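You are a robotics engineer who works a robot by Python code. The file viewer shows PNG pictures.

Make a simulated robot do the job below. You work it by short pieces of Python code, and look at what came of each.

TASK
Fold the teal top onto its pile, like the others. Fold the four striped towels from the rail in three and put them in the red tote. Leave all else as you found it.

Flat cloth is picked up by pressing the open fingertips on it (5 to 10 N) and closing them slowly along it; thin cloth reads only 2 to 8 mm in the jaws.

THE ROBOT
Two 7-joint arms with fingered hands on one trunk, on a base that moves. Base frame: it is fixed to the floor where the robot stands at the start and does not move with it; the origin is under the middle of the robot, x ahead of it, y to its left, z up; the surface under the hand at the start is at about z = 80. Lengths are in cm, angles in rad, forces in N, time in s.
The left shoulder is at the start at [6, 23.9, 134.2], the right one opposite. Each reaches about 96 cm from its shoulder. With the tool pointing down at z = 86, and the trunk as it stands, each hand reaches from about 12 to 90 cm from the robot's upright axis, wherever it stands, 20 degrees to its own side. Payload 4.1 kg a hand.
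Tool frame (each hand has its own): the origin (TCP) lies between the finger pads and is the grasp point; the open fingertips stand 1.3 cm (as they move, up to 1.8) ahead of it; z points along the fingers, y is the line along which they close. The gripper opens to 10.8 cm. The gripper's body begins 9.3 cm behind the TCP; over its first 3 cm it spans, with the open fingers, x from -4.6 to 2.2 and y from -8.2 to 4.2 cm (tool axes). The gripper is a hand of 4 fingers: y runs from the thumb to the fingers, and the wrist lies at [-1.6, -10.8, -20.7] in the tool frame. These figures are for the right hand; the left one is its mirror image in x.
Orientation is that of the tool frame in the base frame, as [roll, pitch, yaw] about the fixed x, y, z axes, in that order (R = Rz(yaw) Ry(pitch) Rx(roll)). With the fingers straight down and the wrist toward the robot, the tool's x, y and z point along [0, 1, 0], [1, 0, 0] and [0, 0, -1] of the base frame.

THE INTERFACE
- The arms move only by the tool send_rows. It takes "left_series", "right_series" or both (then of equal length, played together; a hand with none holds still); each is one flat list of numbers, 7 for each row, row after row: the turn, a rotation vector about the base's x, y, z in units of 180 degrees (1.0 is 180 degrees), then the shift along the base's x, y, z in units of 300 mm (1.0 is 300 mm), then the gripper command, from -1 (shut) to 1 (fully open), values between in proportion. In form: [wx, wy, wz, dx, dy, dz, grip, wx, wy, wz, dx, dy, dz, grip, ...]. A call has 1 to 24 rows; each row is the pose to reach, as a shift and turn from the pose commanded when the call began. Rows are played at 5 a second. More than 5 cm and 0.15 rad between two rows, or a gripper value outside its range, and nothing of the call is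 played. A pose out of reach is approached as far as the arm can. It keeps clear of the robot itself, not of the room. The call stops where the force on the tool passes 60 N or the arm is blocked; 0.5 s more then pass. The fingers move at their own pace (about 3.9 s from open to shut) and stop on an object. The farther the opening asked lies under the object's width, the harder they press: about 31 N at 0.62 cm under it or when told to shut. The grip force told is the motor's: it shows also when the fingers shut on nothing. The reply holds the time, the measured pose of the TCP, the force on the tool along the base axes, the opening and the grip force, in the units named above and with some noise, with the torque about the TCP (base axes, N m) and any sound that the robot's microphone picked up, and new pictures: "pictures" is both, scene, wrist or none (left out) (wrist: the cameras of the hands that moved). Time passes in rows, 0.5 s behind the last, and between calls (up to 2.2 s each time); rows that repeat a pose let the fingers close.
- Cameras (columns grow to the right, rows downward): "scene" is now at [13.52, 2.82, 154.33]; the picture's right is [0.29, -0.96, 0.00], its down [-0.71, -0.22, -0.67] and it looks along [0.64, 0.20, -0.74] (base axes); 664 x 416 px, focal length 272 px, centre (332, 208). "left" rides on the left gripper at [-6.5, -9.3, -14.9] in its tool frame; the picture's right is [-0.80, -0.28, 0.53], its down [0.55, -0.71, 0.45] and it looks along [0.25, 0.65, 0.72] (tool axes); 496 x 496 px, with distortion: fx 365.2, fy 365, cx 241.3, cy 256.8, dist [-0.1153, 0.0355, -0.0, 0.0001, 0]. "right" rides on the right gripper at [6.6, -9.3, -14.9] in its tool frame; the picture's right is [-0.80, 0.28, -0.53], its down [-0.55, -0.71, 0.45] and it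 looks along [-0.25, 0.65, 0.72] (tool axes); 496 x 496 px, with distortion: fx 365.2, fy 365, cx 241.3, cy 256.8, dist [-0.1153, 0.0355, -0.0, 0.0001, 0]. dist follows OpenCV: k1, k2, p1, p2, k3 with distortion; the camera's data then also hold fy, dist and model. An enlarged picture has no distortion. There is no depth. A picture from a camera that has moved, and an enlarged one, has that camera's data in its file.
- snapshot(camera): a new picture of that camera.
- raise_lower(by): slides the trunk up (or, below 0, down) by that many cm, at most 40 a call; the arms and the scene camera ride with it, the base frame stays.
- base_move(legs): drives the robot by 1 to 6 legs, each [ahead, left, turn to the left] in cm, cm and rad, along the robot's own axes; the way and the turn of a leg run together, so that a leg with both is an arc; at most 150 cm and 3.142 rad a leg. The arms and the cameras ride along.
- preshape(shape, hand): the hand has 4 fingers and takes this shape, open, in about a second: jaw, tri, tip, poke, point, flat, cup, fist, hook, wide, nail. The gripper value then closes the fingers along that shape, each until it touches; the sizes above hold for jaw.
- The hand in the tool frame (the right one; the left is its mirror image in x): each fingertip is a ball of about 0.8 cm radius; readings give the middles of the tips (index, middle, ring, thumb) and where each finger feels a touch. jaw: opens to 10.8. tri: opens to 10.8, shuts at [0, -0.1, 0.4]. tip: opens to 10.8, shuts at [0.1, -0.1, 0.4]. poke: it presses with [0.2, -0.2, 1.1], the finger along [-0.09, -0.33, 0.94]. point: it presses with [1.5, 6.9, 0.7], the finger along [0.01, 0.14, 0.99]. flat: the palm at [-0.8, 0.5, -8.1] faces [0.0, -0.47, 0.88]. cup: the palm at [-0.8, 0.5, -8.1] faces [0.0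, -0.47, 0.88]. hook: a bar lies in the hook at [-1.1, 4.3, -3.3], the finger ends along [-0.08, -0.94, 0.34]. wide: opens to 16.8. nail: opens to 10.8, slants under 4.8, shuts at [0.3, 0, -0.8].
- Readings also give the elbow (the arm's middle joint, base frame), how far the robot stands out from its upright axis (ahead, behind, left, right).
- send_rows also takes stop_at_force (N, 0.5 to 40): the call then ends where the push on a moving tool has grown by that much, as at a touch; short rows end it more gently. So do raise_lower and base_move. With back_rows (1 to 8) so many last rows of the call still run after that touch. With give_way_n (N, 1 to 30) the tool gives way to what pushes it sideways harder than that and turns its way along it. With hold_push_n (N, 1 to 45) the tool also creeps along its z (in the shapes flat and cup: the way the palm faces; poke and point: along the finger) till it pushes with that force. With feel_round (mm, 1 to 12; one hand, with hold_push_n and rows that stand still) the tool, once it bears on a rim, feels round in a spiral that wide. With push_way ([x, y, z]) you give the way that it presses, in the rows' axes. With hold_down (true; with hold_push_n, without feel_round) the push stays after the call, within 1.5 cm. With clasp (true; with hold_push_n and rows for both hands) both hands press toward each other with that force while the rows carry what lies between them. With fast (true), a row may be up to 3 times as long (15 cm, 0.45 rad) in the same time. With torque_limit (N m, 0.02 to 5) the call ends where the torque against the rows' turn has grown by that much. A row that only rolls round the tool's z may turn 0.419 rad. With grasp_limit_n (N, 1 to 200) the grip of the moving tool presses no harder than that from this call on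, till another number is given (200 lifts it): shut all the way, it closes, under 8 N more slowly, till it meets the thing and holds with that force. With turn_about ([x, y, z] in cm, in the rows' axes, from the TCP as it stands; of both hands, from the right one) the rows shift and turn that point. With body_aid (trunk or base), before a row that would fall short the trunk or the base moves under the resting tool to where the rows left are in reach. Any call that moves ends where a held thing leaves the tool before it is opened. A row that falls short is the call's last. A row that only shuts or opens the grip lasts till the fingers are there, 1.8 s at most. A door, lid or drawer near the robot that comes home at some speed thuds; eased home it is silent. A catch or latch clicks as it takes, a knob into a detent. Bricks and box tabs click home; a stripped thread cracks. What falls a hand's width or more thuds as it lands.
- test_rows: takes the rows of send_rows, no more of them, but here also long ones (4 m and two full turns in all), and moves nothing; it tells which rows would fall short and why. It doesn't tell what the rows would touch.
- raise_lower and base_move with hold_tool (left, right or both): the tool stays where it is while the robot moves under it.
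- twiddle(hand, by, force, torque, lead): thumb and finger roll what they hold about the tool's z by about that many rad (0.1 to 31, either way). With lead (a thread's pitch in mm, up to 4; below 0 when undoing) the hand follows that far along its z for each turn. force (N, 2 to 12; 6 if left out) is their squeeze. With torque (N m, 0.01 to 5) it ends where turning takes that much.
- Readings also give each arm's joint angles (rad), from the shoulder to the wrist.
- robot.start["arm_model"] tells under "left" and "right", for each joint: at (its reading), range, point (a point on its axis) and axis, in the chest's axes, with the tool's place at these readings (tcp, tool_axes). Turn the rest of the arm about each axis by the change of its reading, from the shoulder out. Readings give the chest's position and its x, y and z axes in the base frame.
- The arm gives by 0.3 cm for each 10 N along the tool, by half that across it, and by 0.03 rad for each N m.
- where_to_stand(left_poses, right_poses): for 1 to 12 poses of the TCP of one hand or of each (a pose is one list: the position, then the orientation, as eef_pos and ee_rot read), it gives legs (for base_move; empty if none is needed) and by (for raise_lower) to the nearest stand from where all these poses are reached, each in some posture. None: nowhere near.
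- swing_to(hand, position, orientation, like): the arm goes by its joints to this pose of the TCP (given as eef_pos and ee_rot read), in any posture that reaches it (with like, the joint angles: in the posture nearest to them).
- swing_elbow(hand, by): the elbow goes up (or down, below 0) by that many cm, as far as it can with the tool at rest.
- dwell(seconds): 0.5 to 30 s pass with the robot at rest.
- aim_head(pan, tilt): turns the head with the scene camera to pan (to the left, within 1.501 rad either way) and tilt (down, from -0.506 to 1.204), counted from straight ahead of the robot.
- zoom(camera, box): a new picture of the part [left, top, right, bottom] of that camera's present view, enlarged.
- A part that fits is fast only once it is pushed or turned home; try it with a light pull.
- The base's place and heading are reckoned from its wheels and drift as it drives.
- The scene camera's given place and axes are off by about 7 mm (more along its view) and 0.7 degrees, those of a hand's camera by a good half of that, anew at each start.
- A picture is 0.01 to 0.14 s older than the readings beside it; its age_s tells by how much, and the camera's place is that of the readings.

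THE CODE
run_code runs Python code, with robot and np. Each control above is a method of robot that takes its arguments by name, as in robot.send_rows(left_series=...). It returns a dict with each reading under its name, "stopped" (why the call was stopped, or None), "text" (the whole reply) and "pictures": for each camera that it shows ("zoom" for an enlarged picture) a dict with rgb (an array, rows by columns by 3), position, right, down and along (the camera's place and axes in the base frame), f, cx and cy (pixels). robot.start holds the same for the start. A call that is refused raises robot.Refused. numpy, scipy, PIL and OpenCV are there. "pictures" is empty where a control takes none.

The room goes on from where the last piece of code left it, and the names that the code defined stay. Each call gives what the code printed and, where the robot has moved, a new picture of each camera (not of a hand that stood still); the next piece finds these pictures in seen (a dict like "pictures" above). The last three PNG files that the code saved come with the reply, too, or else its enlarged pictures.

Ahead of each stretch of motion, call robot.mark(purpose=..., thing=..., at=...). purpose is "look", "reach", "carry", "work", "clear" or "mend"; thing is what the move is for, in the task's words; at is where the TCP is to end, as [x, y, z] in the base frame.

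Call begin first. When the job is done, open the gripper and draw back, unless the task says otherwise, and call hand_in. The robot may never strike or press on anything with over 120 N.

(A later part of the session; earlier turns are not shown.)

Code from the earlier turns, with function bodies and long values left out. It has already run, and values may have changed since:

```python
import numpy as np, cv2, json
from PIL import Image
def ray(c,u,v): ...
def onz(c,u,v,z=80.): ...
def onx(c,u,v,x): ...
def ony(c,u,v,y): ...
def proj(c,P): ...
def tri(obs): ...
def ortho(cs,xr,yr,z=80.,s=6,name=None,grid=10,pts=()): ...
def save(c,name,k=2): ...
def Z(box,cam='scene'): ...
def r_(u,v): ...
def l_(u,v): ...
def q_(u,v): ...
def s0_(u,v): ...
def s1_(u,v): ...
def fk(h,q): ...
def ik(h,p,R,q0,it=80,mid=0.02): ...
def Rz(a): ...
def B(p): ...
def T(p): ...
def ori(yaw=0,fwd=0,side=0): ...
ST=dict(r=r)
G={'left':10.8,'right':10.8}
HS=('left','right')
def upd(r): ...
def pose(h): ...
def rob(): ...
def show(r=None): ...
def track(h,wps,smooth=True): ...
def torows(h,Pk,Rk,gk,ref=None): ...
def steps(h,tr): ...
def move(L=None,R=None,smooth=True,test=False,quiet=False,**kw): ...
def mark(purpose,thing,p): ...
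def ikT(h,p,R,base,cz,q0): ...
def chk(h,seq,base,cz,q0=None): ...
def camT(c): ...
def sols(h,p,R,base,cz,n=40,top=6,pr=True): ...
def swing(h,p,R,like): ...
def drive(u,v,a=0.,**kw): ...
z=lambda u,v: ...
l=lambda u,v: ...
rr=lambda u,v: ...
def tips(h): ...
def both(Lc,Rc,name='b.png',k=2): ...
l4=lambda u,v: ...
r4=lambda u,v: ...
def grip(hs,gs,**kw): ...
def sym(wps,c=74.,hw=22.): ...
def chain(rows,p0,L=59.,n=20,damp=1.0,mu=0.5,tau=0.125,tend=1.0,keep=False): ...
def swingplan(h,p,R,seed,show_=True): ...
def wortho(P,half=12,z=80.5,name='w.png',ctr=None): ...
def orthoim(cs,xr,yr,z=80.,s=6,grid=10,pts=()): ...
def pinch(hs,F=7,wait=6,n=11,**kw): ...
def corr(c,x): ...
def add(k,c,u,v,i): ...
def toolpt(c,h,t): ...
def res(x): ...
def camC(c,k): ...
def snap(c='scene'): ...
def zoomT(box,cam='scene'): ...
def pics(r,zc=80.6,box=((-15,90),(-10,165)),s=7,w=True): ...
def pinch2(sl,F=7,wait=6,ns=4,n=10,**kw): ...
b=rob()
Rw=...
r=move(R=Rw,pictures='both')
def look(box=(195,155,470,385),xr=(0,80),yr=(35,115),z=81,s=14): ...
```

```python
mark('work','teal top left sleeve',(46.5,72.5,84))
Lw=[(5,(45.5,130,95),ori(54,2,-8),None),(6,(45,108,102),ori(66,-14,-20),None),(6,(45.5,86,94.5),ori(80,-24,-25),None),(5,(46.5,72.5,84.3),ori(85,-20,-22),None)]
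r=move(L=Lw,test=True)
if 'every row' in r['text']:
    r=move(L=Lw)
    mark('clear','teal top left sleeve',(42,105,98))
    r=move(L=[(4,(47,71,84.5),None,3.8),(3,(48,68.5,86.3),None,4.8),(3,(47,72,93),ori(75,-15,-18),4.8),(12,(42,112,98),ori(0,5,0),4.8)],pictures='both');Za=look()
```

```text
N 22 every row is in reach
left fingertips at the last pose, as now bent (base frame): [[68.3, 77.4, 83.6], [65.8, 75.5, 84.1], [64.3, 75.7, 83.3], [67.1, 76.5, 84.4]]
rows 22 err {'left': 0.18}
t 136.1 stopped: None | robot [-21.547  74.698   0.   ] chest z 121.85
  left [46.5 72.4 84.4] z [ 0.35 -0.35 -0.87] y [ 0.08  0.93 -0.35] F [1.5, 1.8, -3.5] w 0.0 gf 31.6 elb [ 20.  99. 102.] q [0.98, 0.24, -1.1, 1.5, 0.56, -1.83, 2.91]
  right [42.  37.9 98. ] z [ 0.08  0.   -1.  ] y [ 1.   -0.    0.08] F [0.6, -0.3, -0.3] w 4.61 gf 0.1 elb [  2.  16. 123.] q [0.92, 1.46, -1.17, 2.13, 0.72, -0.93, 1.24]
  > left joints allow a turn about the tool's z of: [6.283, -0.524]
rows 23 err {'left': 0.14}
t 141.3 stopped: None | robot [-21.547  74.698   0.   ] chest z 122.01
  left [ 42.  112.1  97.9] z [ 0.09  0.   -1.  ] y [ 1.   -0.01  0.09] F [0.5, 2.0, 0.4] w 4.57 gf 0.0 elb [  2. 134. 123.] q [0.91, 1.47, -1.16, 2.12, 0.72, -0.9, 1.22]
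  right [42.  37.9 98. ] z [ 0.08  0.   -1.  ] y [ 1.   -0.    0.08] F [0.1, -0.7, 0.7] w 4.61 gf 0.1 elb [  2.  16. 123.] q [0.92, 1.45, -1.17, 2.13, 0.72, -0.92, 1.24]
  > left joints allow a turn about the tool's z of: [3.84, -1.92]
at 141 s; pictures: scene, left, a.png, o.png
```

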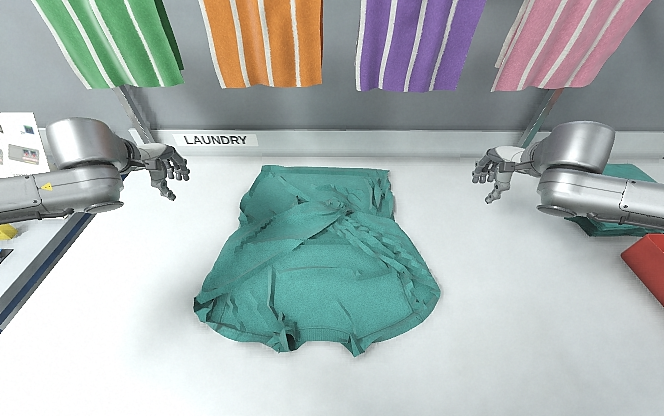

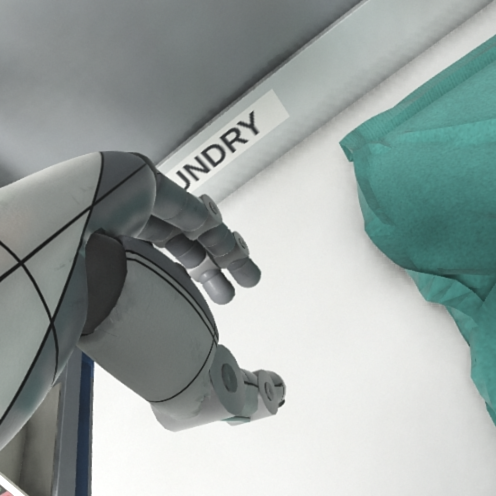

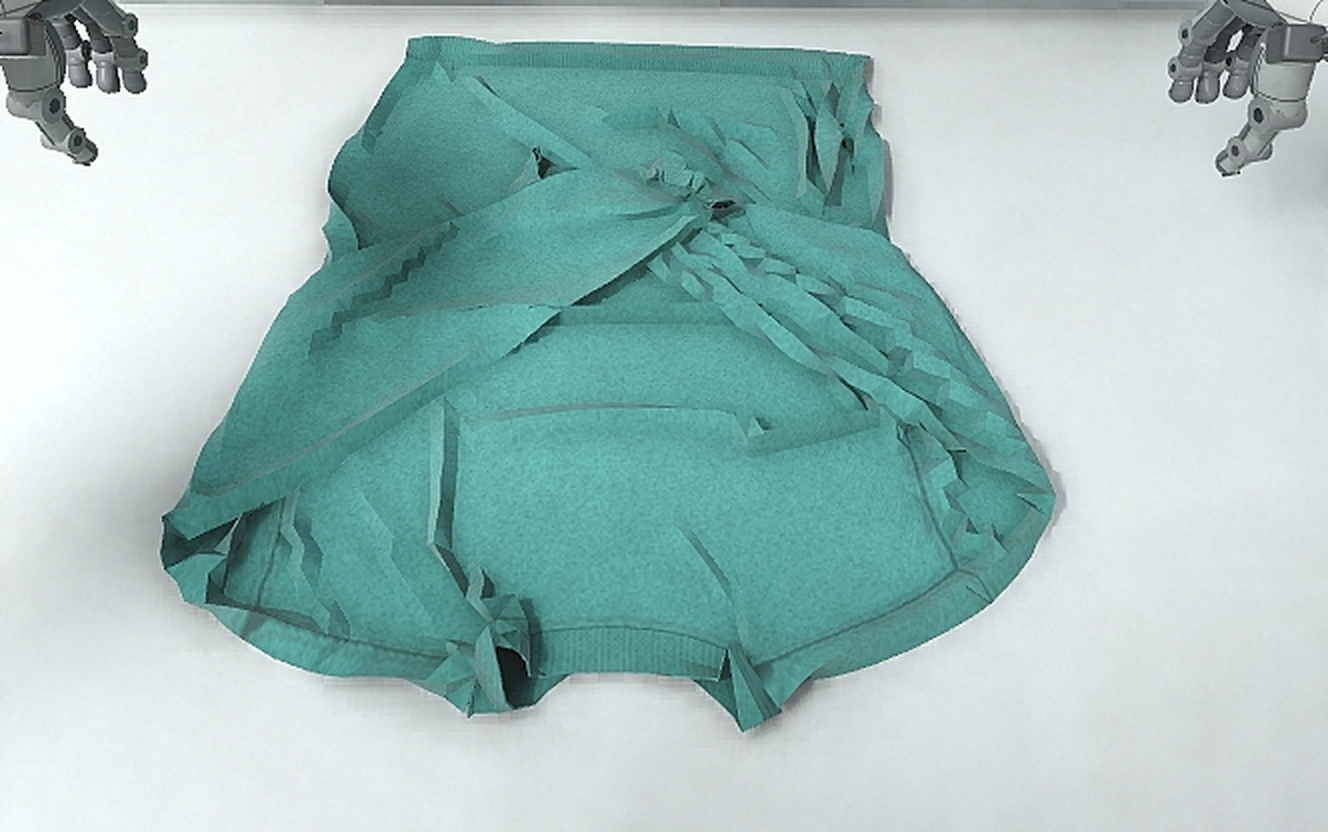

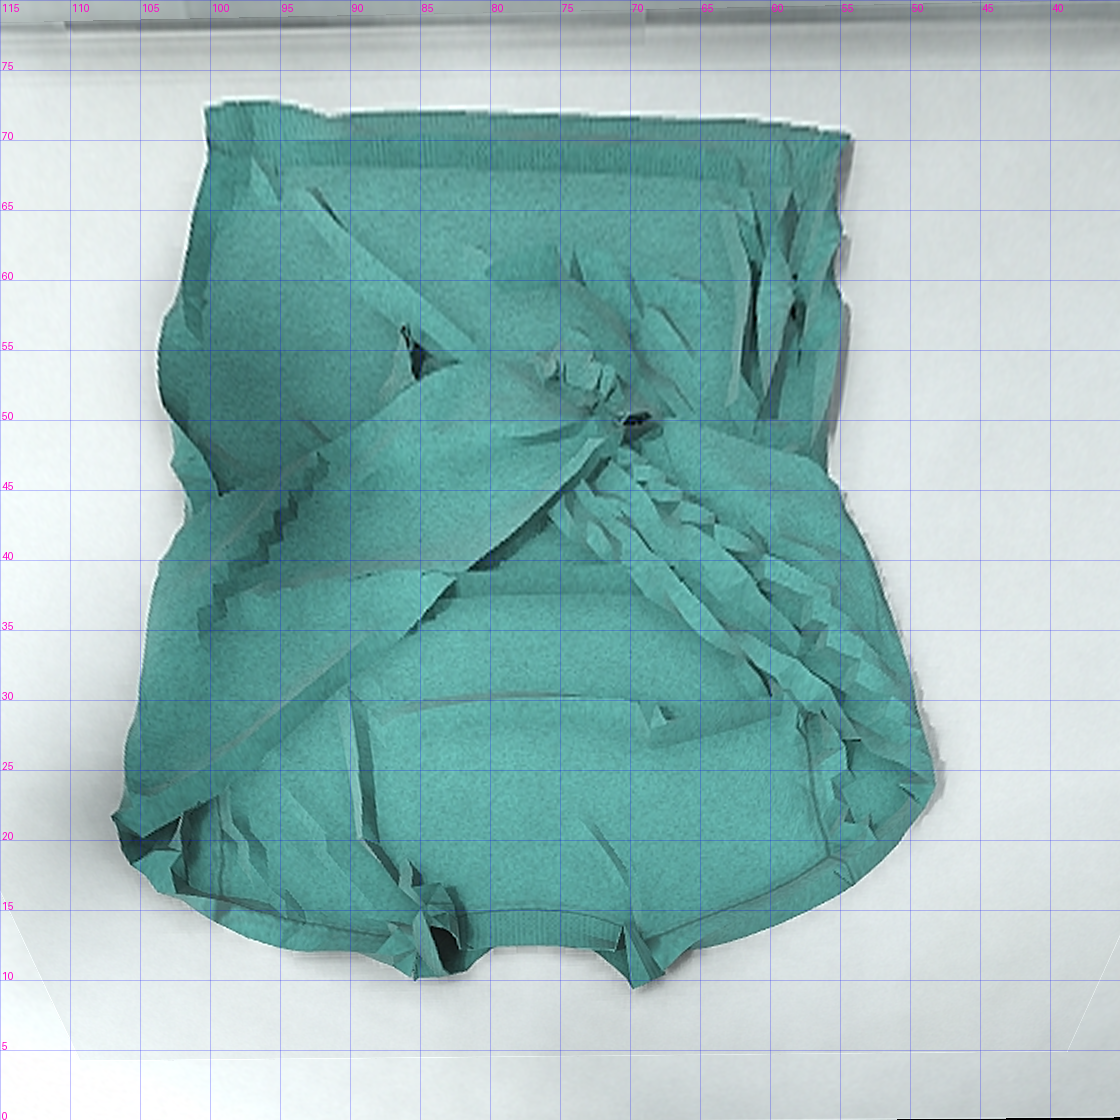

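```python
def pinchori(h,yaw,tilt):
    """fingers lean away from the robot by tilt about the closing line; thumb and index kept level"""
    s=-np.sign(yaw) if yaw else 1
    R=ori(yaw,0,s*tilt);m=1 if h=='right' else -1
    a=np.array([0.87*m,3.2,0.38]);t=np.array([-0.3*m,-3.2,0.3]);dz=(R@(a-t))[2]
    return ori(yaw,-np.degrees(dz/6.4),s*tilt)
for cz in(122,116):
  for yaw,tl in((60,20),(75,28),(90,30)):
    R=pinchori('right',yaw,tl);print(cz,yaw,tl,R[:,2].round(2))
    chk('right',[((66.5,56.5,81.3),R),((66.5,63,88),R),((66.5,70,83),pinchori('right',90,35))],b,cz)
  chk('left',[((19,53,81.3),ori(-80)),((15,63,91),ori(-90)),((15,73,83),ori(-95))],b,cz)
Zr=zoomT([0,70,160,230],'right');Image.fromarray(orthoim([Zr],(56,76),(48,68),z=80.8,s=36,grid=2)).save('w.png')
```

```text
122 60 20 [ 0.33 -0.11 -0.94]
  right [66. 56. 81.] err 0.0 0.00 margin 0.64 q [1.16, 0.45, -1.15, 0.68, 1.62, -0.58, -0.92] elb [ 23.  44. 111.] wr [ 56.  49. 100.]
  right [66. 63. 88.] err 0.0 0.00 margin 0.86 q [1.19, 0.46, -1.1, 0.9, 1.31, -0.67, -0.56] elb [ 23.  44. 112.] wr [ 56.  55. 107.]
  right [66. 70. 83.] err 0.0 0.00 margin 0.33 q [1.19, 0.15, -0.49, 0.37, 1.49, -0.8, -1.84] elb [ 23.  55. 111.] wr [ 56.  57. 100.]
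122 75 28 [ 0.48 -0.04 -0.88]
  right [66. 56. 81.] err 0.0 0.00 margin 0.21 q [1.2, 0.38, -2.16, 0.25, 0.37, 0.69, 0.91] elb [ 23.  46. 109.] wr [55. 46. 99.]
  right [66. 63. 88.] err 0.0 0.00 margin 0.49 q [1.27, 0.48, -1.63, 0.52, -0.44, 0.55, 1.31] elb [ 24.  44. 114.] wr [ 55.  53. 106.]
  right [66. 70. 83.] err 1.8 0.07 margin 0.03 q [1.32, 0.21, -2.54, 0.36, 1.0, 0.69, 0.56] elb [ 24.  53. 111.] wr [ 56.  58. 100.]
122 90 30 [ 0.5   0.09 -0.86]
  right [66. 56. 81.] err 4.5 0.17 margin 0.03 q [1.29, 0.41, -2.54, 0.42, 1.0, 0.93, 0.55] elb [ 24.  45. 112.] wr [ 56.  43. 100.]
  right [66. 63. 88.] err 0.0 0.00 margin 0.16 q [1.33, 0.35, -2.41, 0.28, 0.6, 0.87, 0.8] elb [ 24.  48. 113.] wr [ 57.  50. 106.]
  right [66. 70. 83.] err 1.8 0.07 margin 0.03 q [1.32, 0.21, -2.54, 0.36, 1.0, 0.69, 0.56] elb [ 24.  53. 111.] wr [ 56.  58. 100.]
  left [19. 53. 81.] err 0.0 0.00 margin 0.63 q [1.07, 0.23, -1.54, 1.88, 0.65, -0.93, 0.62] elb [ 21.  98. 104.] wr [ 19.  64. 102.]
  left [15 63 91] err 0.0 0.00 margin 0.20 q [1.16, 0.52, -1.45, 2.31, 0.84, -1.0, 0.52] elb [ 22. 108. 111.] wr [ 17.  74. 112.]
  left [15 73 83] err 0.0 0.00 margin 0.17 q [0.92, 0.75, -1.48, 2.34, 0.83, -0.88, 0.17] elb [ 16. 118. 107.] wr [ 18.  84. 104.]
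116 60 20 [ 0.33 -0.11 -0.94]
  right [66. 56. 81.] err 0.0 0.00 margin 0.86 q [1.24, 0.58, -1.29, 0.9, 1.61, -0.57, -0.7] elb [ 23.  40. 109.] wr [ 56.  49. 100.]
  right [66. 63. 88.] err 0.0 0.00 margin 0.94 q [1.26, 0.54, -1.13, 1.01, 1.33, -0.72, -0.46] elb [ 24.  42. 110.] wr [ 56.  55. 107.]
  right [66. 70. 83.] err 0.0 0.00 margin 0.75 q [1.15, 0.35, -0.8, 0.8, 1.54, -0.75, -1.45] elb [ 23.  48. 104.] wr [ 56.  57. 100.]
116 75 28 [ 0.48 -0.04 -0.88]
  right [66. 56. 81.] err 0.0 0.00 margin 0.44 q [1.37, 0.58, -2.12, 0.69, 0.34, 0.5, 0.9] elb [ 24.  41. 111.] wr [55. 46. 99.]
  right [66. 63. 88.] err 0.0 0.00 margin 0.61 q [1.45, 0.59, -1.96, 0.75, -0.09, 0.46, 1.27] elb [ 25.  42. 115.] wr [ 55.  53. 106.]
  right [66. 70. 83.] err 0.0 0.00 margin 0.30 q [1.24, 0.32, -1.42, 0.33, -0.5, 0.71, 0.99] elb [ 24.  50. 105.] wr [ 56.  57. 100.]
116 90 30 [ 0.5   0.09 -0.86]
  right [66. 56. 81.] err 3.2 0.11 margin 0.03 q [1.34, 0.41, -2.54, 0.34, 0.88, 0.94, 0.68] elb [ 24.  45. 108.] wr [ 57.  44. 100.]
  right [66. 63. 88.] err 0.0 0.00 margin 0.28 q [1.3, 0.44, -1.44, 0.32, -0.53, 0.91, 1.08] elb [ 25.  46. 109.] wr [ 58.  50. 106.]
  right [66. 70. 83.] err 0.0 0.00 margin 0.28 q [1.23, 0.32, -1.36, 0.32, -0.56, 0.73, 0.99] elb [ 24.  50. 105.] wr [ 56.  57. 100.]
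  left [19. 53. 81.] err 0.0 0.00 margin 0.54 q [1.18, 0.26, -1.49, 1.98, 0.74, -0.99, 0.68] elb [ 23.  98. 102.] wr [ 19.  64. 102.]
  left [15 63 91] err 0.0 0.00 margin 0.14 q [1.29, 0.55, -1.39, 2.37, 0.98, -1.01, 0.59] elb [ 24. 107. 110.] wr [ 17.  74. 112.]
  left [15 73 83] err 0.0 0.00 margin 0.08 q [1.05, 0.79, -1.45, 2.44, 0.93, -0.91, 0.25] elb [ 18. 118. 105.] wr [ 18.  84. 104.]
at 141 s; pictures: w.png
```

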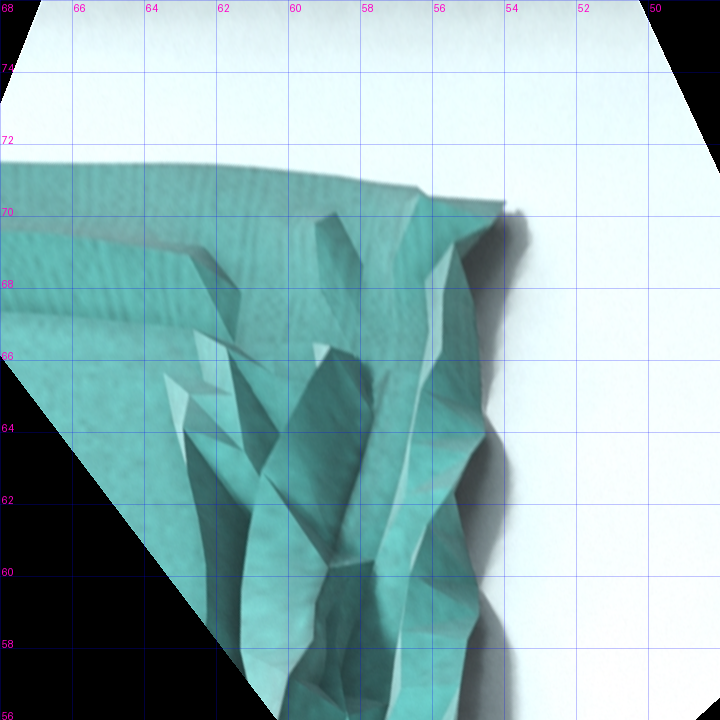

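```python
mark('reach','teal top right side',(66.5,55.6,84.5))
upd(robot.raise_lower(by=-5))
Rf=pinchori('right',60,20)
kw=dict(L=[(9,(34,80,95),ori(-50,3),4.6),(7,(24,57,91),ori(-85),4.6),(3,(22,51.3,85),ori(-90),4.6)],R=[(9,(56,48,91),ori(35,5,-10),3.4),(7,(65,54.5,87),Rf,3.4),(3,(66.5,55.6,84.5),Rf,3.4)])
r=move(**kw,test=True)
if 'every row' in r['text']:
    r=move(**kw,pictures='both');P=pics(r,box=None,w=False);wortho(P,half=10,z=80.8)
```

```text
N 19 every row is in reach
left fingertips at the last pose, as now bent (base frame): [[43.5, 49.6, 84.5], [45.3, 49.8, 84.5], [47.0, 49.9, 84.9], [44.1, 56.1, 84.6]]
right fingertips at the last pose, as now bent (base frame): [[88.8, 64.0, 84.1], [90.4, 63.2, 84.7], [91.8, 62.5, 85.6], [87.1, 57.8, 84.1]]
rows 19 err {'left': 0.16, 'right': 0.1}
t 147.6 stopped: None | robot [-21.547  74.698   0.   ] chest z 116.78
  left [22.  51.2 84.9] z [ 0. -0. -1.] y [ 0. -1.  0.] F [2.7, 1.1, -1.5] w 4.61 gf 0.2 elb [ 25.  96. 109.] q [1.35, 0.27, -1.49, 1.9, 1.01, -0.84, 0.45]
  right [66.6 55.6 84.6] z [ 0.33 -0.11 -0.94] y [0.5  0.86 0.08] F [1.9, -0.5, -0.4] w 3.32 gf 0.1 elb [ 23.  38. 112.] q [1.28, 0.66, -1.33, 1.0, 1.61, -0.57, -0.63]
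  > left joints allow a turn about the tool's z of: [1.396, -2.094]
  > right joints allow a turn about the tool's z of: [0.0, -0.349]
at 148 s; pictures: scene, right, left, w.png
```

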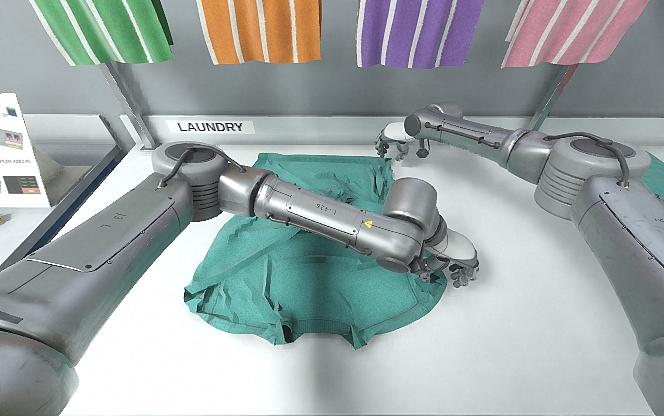

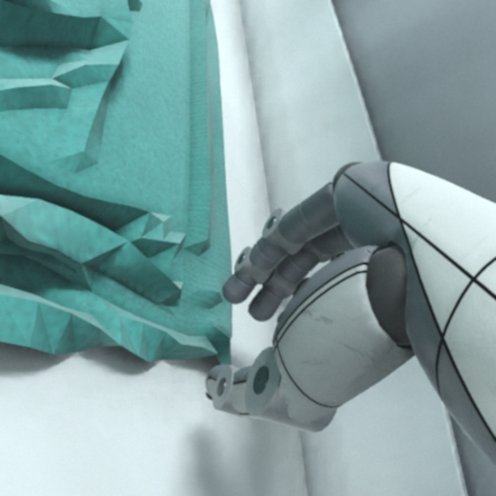

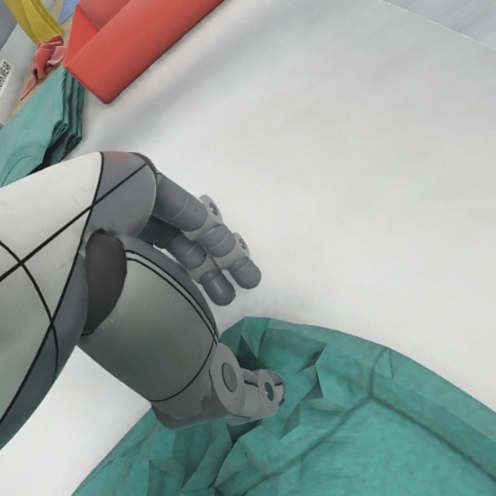

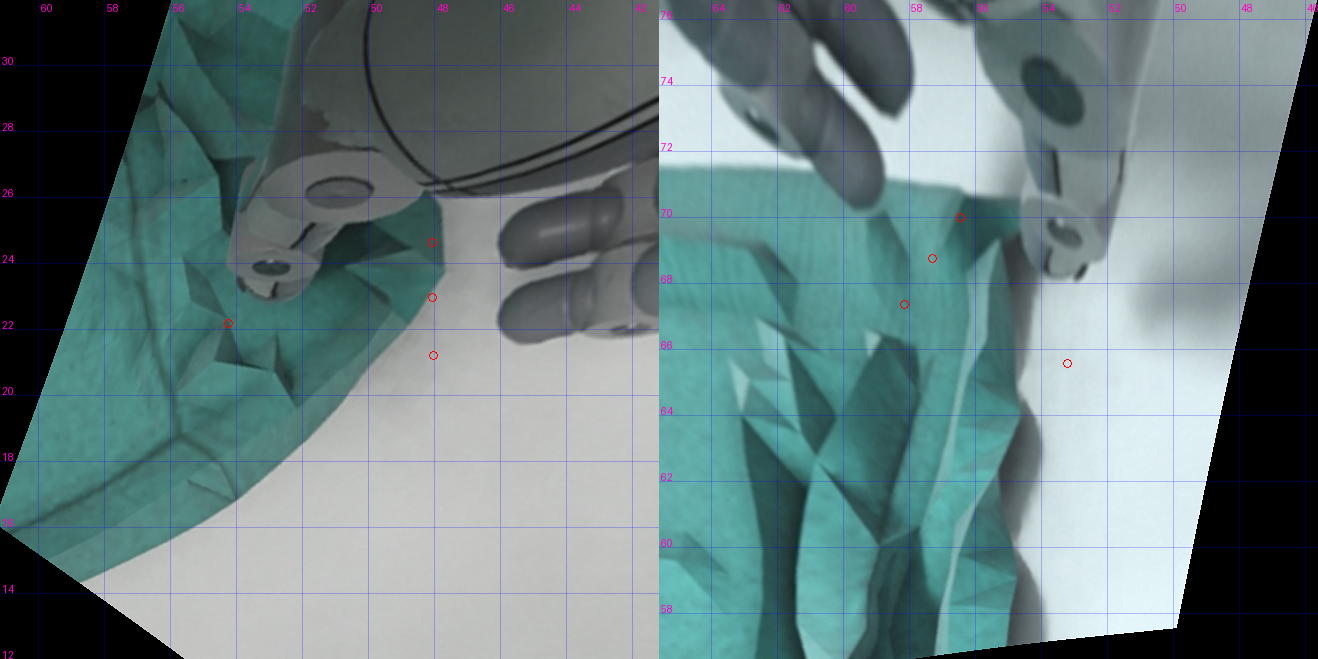

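```python
r=move(L=[(1,(22.5,50.9,83),None,None)],R=[(1,(66.6,55.6,82.9),None,None)],quiet=True)
def pinch(hs,F=6,wait=6,n=9,**kw):
    ser={}
    for h in hs:
        g=G[h];ser[h+'_series']=[float(x) for gg in [g]*wait+list(np.linspace(g,0,n+1)[1:])+[0,0] for x in(0,0,0,0,0,0,gg/5.4-1)];G[h]=0.
    r=upd(robot.send_rows(**ser,hold_push_n=F,push_way=[0,0,-1],**kw));show(r);return r
r=pinch(HS)
mark('work','teal top right side',(16,52.5,85))
r=move(L=[(6,(16,52.5,85),None,None)],R=[(6,(67,55,84),None,None)],pictures='both');P=pics(r,box=None);Za=look()
```

```text
t 154.8 stopped: stopped in row 17 (right hand): the held thing left the tool; the commanded pose is now the measured one | robot [-21.547  74.698   0.   ] chest z 116.77
  left [22.6 50.9 81.3] z [ 0.   -0.01 -1.  ] y [ 0.   -1.    0.01] F [0.6, 2.1, -0.4] w 0.27 gf 31.2 elb [ 24.  96. 107.] q [1.29, 0.24, -1.52, 1.83, 0.97, -0.79, 0.41]
  right [66.6 55.6 81.7] z [ 0.33 -0.1  -0.94] y [0.5  0.86 0.08] F [1.1, -1.3, 4.9] w 0.0 gf 0.1 elb [ 23.  39. 110.] q [1.23, 0.61, -1.3, 0.93, 1.62, -0.56, -0.7]
  > left_mean force: [1.21, 0.96, 4.14]
  > right_mean force: [0.57, -0.95, 4.56]
  > left joints allow a turn about the tool's z of: [1.396, -1.745]
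  > right joints allow a turn about the tool's z of: [0.0, -0.175]
  > stopped in row 17 (right hand): the held thing left the tool; the commanded pose is now the measured one
rows 6 err {'left': 0.08, 'right': 0.33}
t 156.6 stopped: None | robot [-21.547  74.698   0.   ] chest z 116.78
  left [16.1 52.5 84.9] z [ 0.   -0.01 -1.  ] y [ 0.   -1.    0.01] F [2.4, 1.4, -1.5] w 0.0 gf 31.1 elb [ 24.  97. 107.] q [1.28, 0.27, -1.5, 2.06, 0.85, -0.95, 0.6]
  right [67.  55.  83.7] z [ 0.33 -0.1  -0.94] y [0.5  0.86 0.08] F [1.8, -0.4, 0.4] w 0.0 gf 3.2 elb [ 23.  39. 111.] q [1.25, 0.63, -1.28, 0.94, 1.63, -0.59, -0.7]
  > left joints allow a turn about the tool's z of: [1.745, -1.396]
  > right joints allow a turn about the tool's z of: [0.0, -0.175]
at 157 s; pictures: scene, right, left, b.png, a.png, o.png
```

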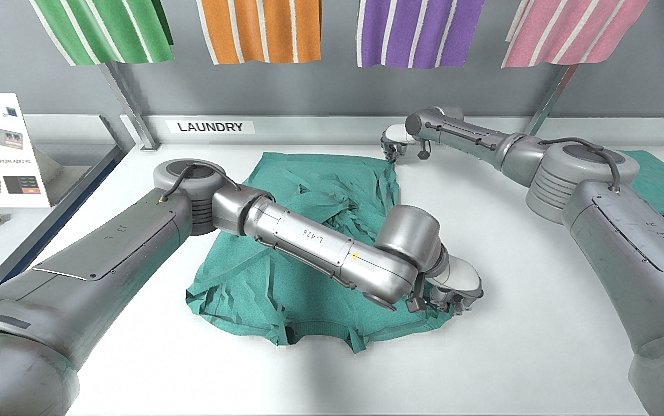

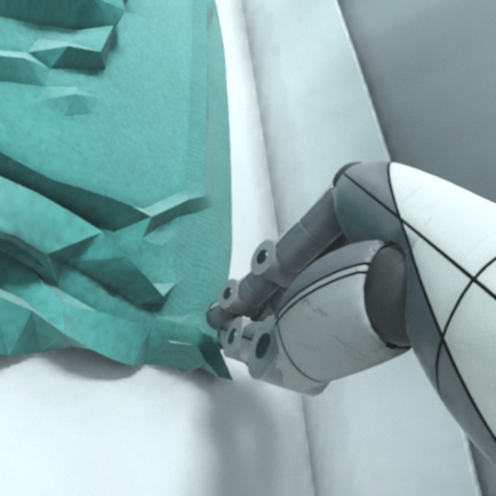

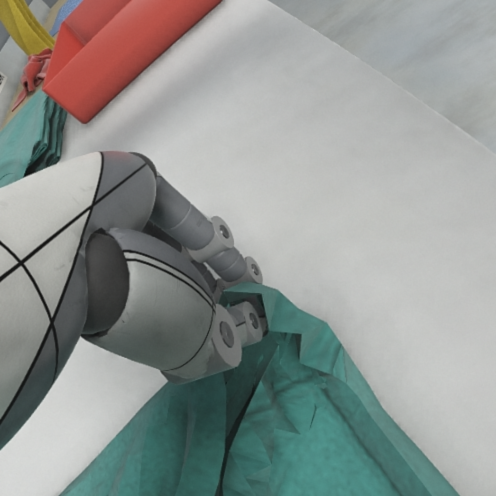

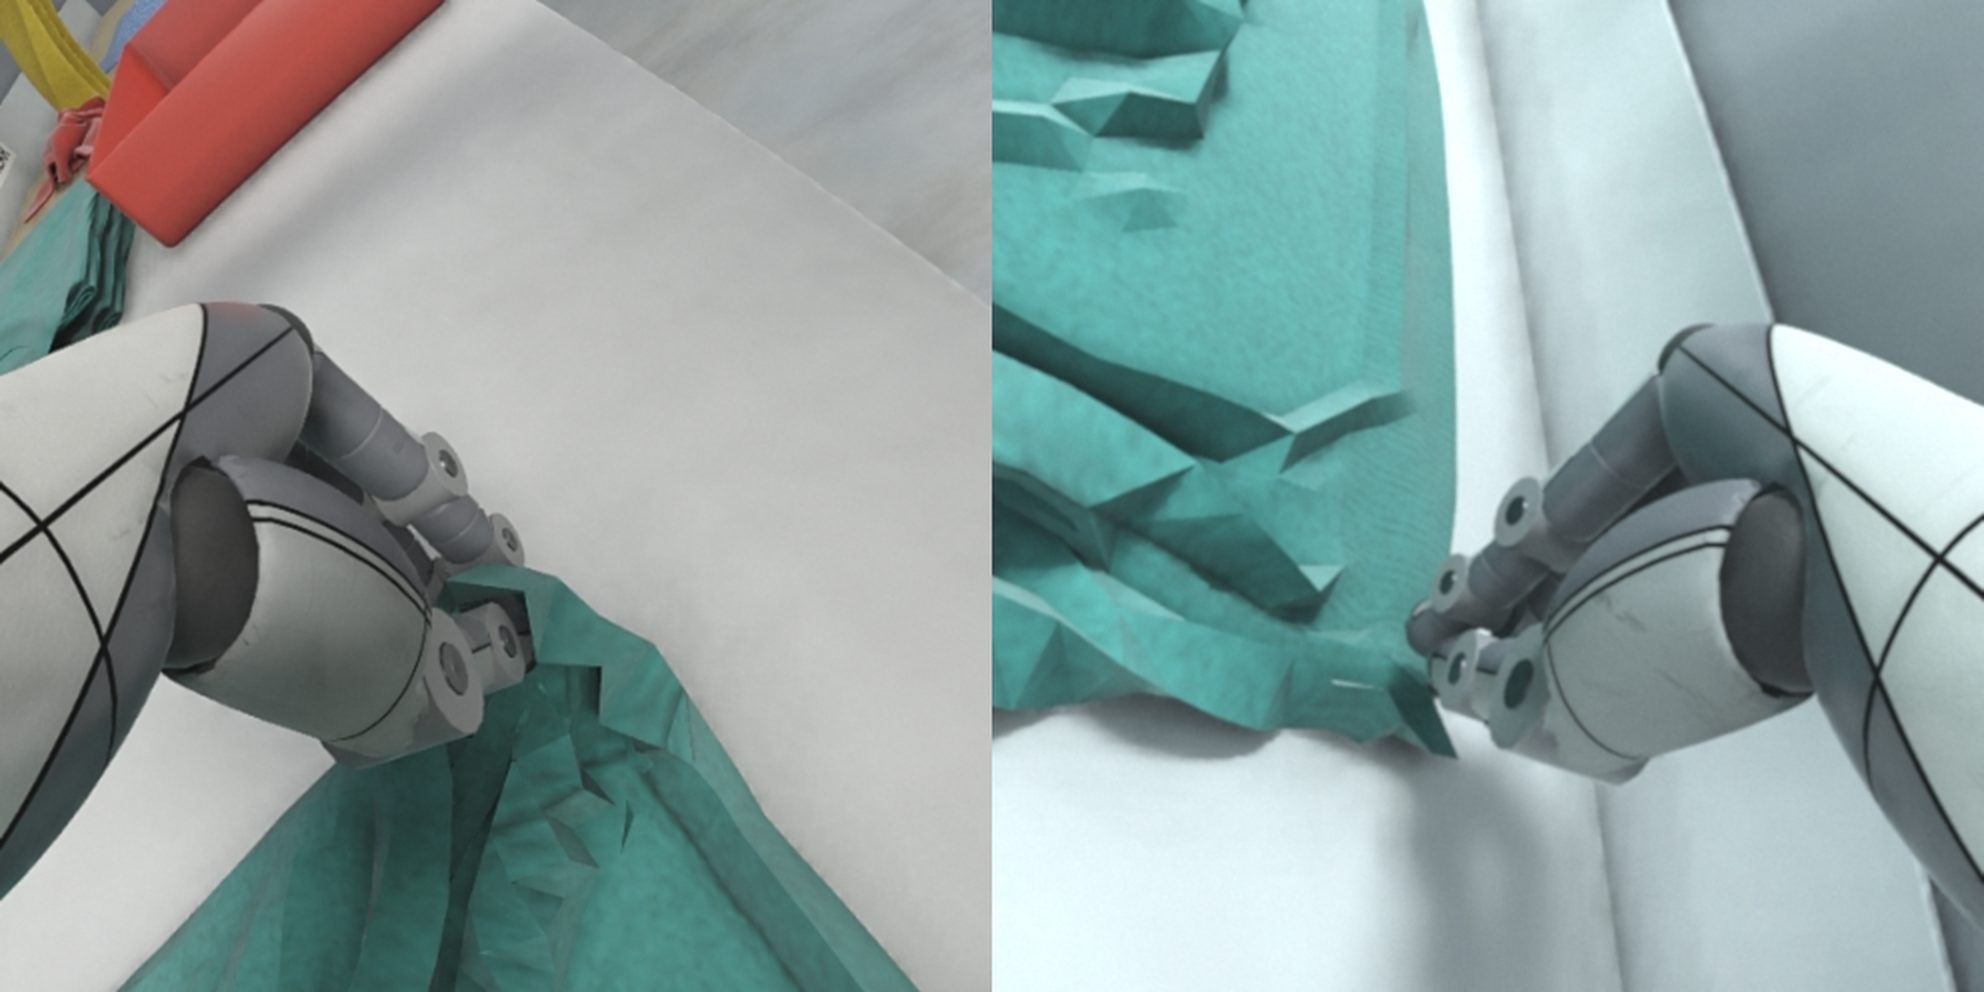

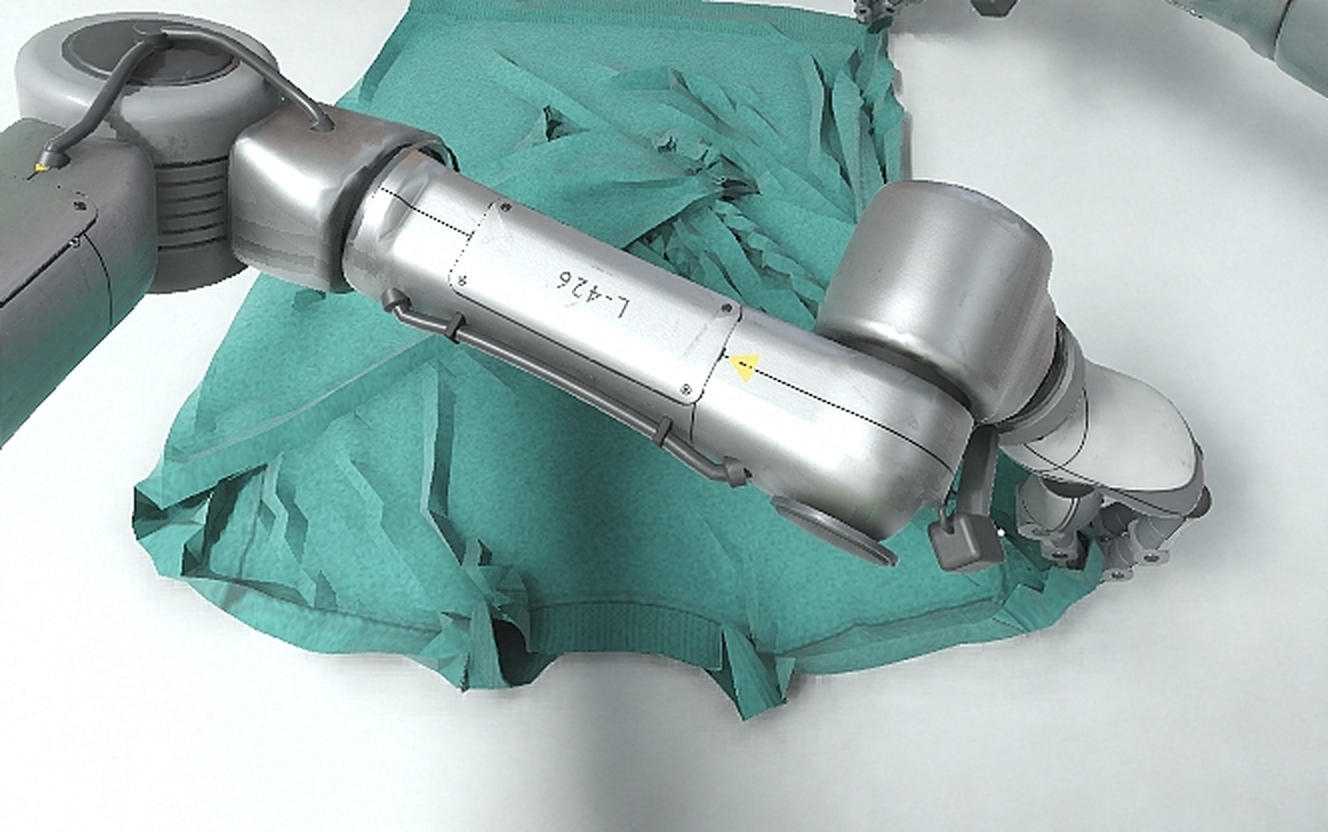

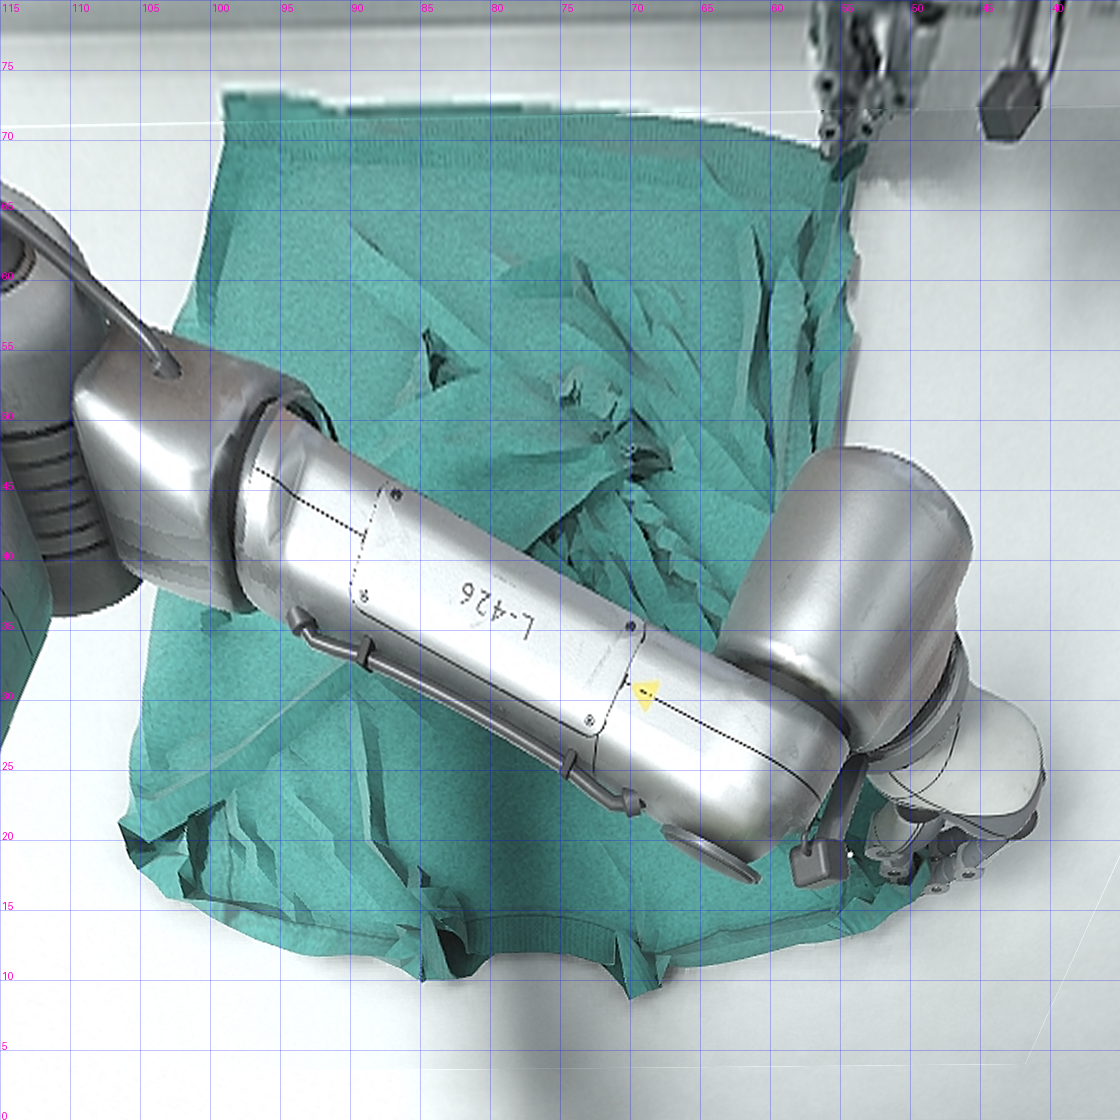

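```python
mark('mend','teal top right side',(63.8,56.6,81.3))
r=move(R=[(5,(63.8,56.6,84),ori(36),5.2),(1,(63.8,56.6,82.9),None,None)],pictures='wrist');P=pics(r,box=None,w=False);wortho(P,half=10,z=80.8)
```

```text
rows 6 err {'right': 0.04}
t 158.8 stopped: None | robot [-21.547  74.698   0.   ] chest z 116.81
  left [16.1 52.5 84.9] z [ 0.   -0.01 -1.  ] y [ 0.   -1.    0.01] F [1.7, 1.8, -2.4] w 0.0 gf 31.1 elb [ 24.  97. 107.] q [1.28, 0.27, -1.5, 2.06, 0.85, -0.94, 0.6]
  right [63.8 56.6 82.9] z [ 0.  0. -1.] y [0.81 0.59 0.  ] F [-0.5, -1.4, 1.1] w 4.54 gf 0.1 elb [ 24.  39. 112.] q [1.3, 0.64, -1.38, 0.98, 1.57, -0.68, -0.04]
  > right joints allow a turn about the tool's z of: [0.0, -0.175]
at 159 s; pictures: scene, right, w.png
```

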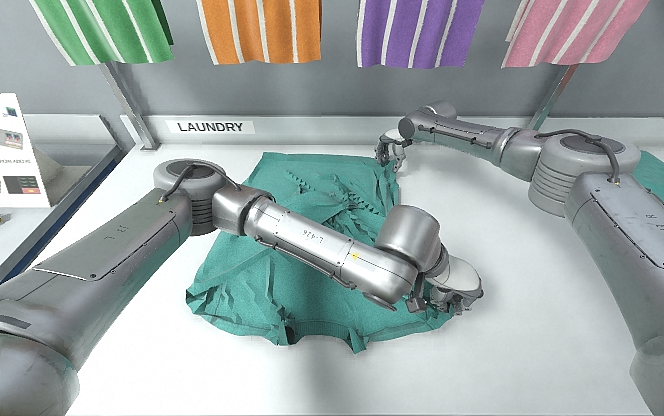

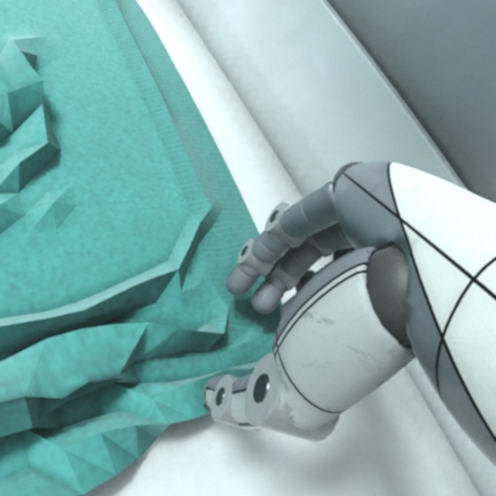

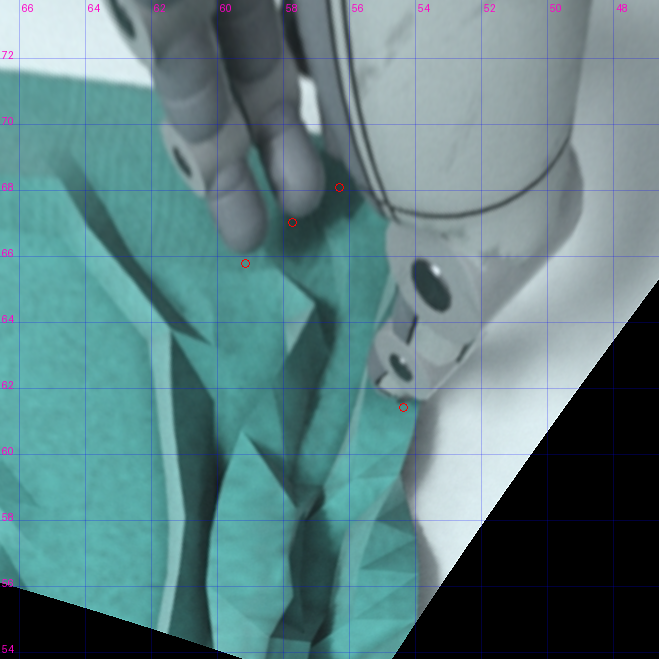

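```python
r=pinch(['right'],F=7)
if not r['stopped']:
    r=move(R=[(4,(66.3,56.8,85),ori(40,3,-8),None)],pictures='both');P=pics(r,box=None);save(P['right'],'a.png')
```

```text
t 164.8 stopped: None | robot [-21.547  74.698   0.   ] chest z 116.82
  left [16.  52.5 85. ] z [ 0.   -0.01 -1.  ] y [ 0.   -1.    0.01] F [2.0, 0.6, -1.2] w 0.0 gf 30.8 elb [ 24.  97. 107.] q [1.28, 0.27, -1.5, 2.06, 0.85, -0.94, 0.6]
  right [63.7 56.7 81.4] z [ 0.    0.01 -1.  ] y [0.81 0.59 0.01] F [-0.1, 0.2, 9.0] w 0.36 gf 30.9 elb [ 23.  40. 111.] q [1.27, 0.61, -1.37, 0.94, 1.58, -0.67, -0.08]
  > left_mean force: [2.87, 1.71, -1.66]
  > right_mean force: [0.6, -0.62, 5.33]
  > right joints allow a turn about the tool's z of: [0.0, 0.0]
rows 4 err {'right': 1.08}
t 165.9 stopped: stopped in row 4 (right hand): the held thing left the tool; the commanded pose is now the measured one | robot [-21.547  74.698   0.   ] chest z 116.81
  left [16.  52.5 85. ] z [ 0.   -0.01 -1.  ] y [ 0.   -1.    0.01] F [-0.2, 0.6, -1.1] w 0.0 gf 31.5 elb [ 24.  97. 107.] q [1.28, 0.27, -1.5, 2.06, 0.85, -0.94, 0.6]
  right [66.  56.7 84. ] z [ 0.11 -0.07 -0.99] y [0.77 0.64 0.04] F [-0.5, -1.6, -0.9] w 0.0 gf 31.1 elb [ 24.  40. 112.] q [1.31, 0.61, -1.39, 0.95, 1.49, -0.64, -0.1]
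  > right joints allow a turn about the tool's z of: [0.0, 0.0]
  > stopped in row 4 (right hand): the held thing left the tool; the commanded pose is now the measured one
at 166 s; pictures: scene, right, a.png
```

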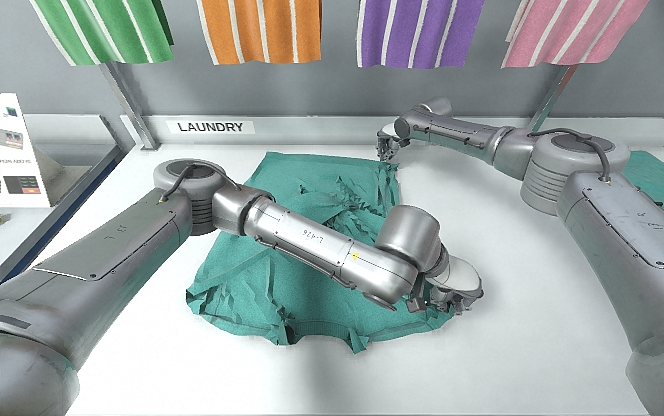

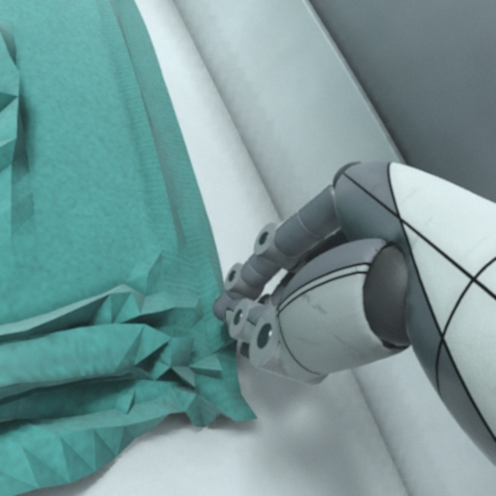

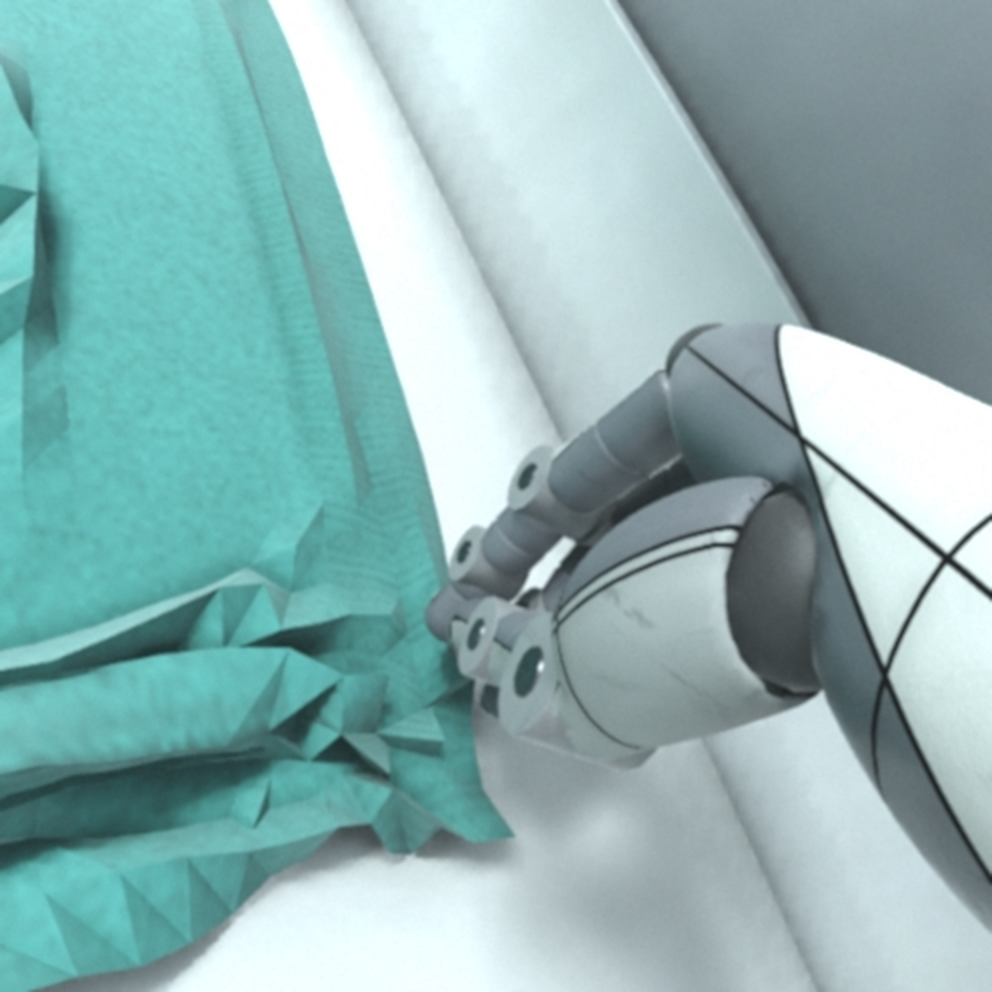

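```python
P={'right':camC(seen['right'],'right'),'left':snap('left')};wortho(P,half=14,z=80.8,ctr=dict(right=(60,60),left=(20,56)));Za=look(box=(180,140,480,360))
print(ST['r']['right_fingertips'],ST['r']['left_fingertips'])
```

```text
[[1.07, 1.2, 0.46], [-1.11, -0.19, -0.16], [-2.79, 0.34, 0.0], [0.44, 0.81, -0.32]] [[-0.93, 1.35, 0.62], [1.02, 0.64, 0.28], [2.77, 0.19, 0.17], [-0.22, 0.17, 0.02]]
at 166 s; pictures: w.png, a.png, o.png
```

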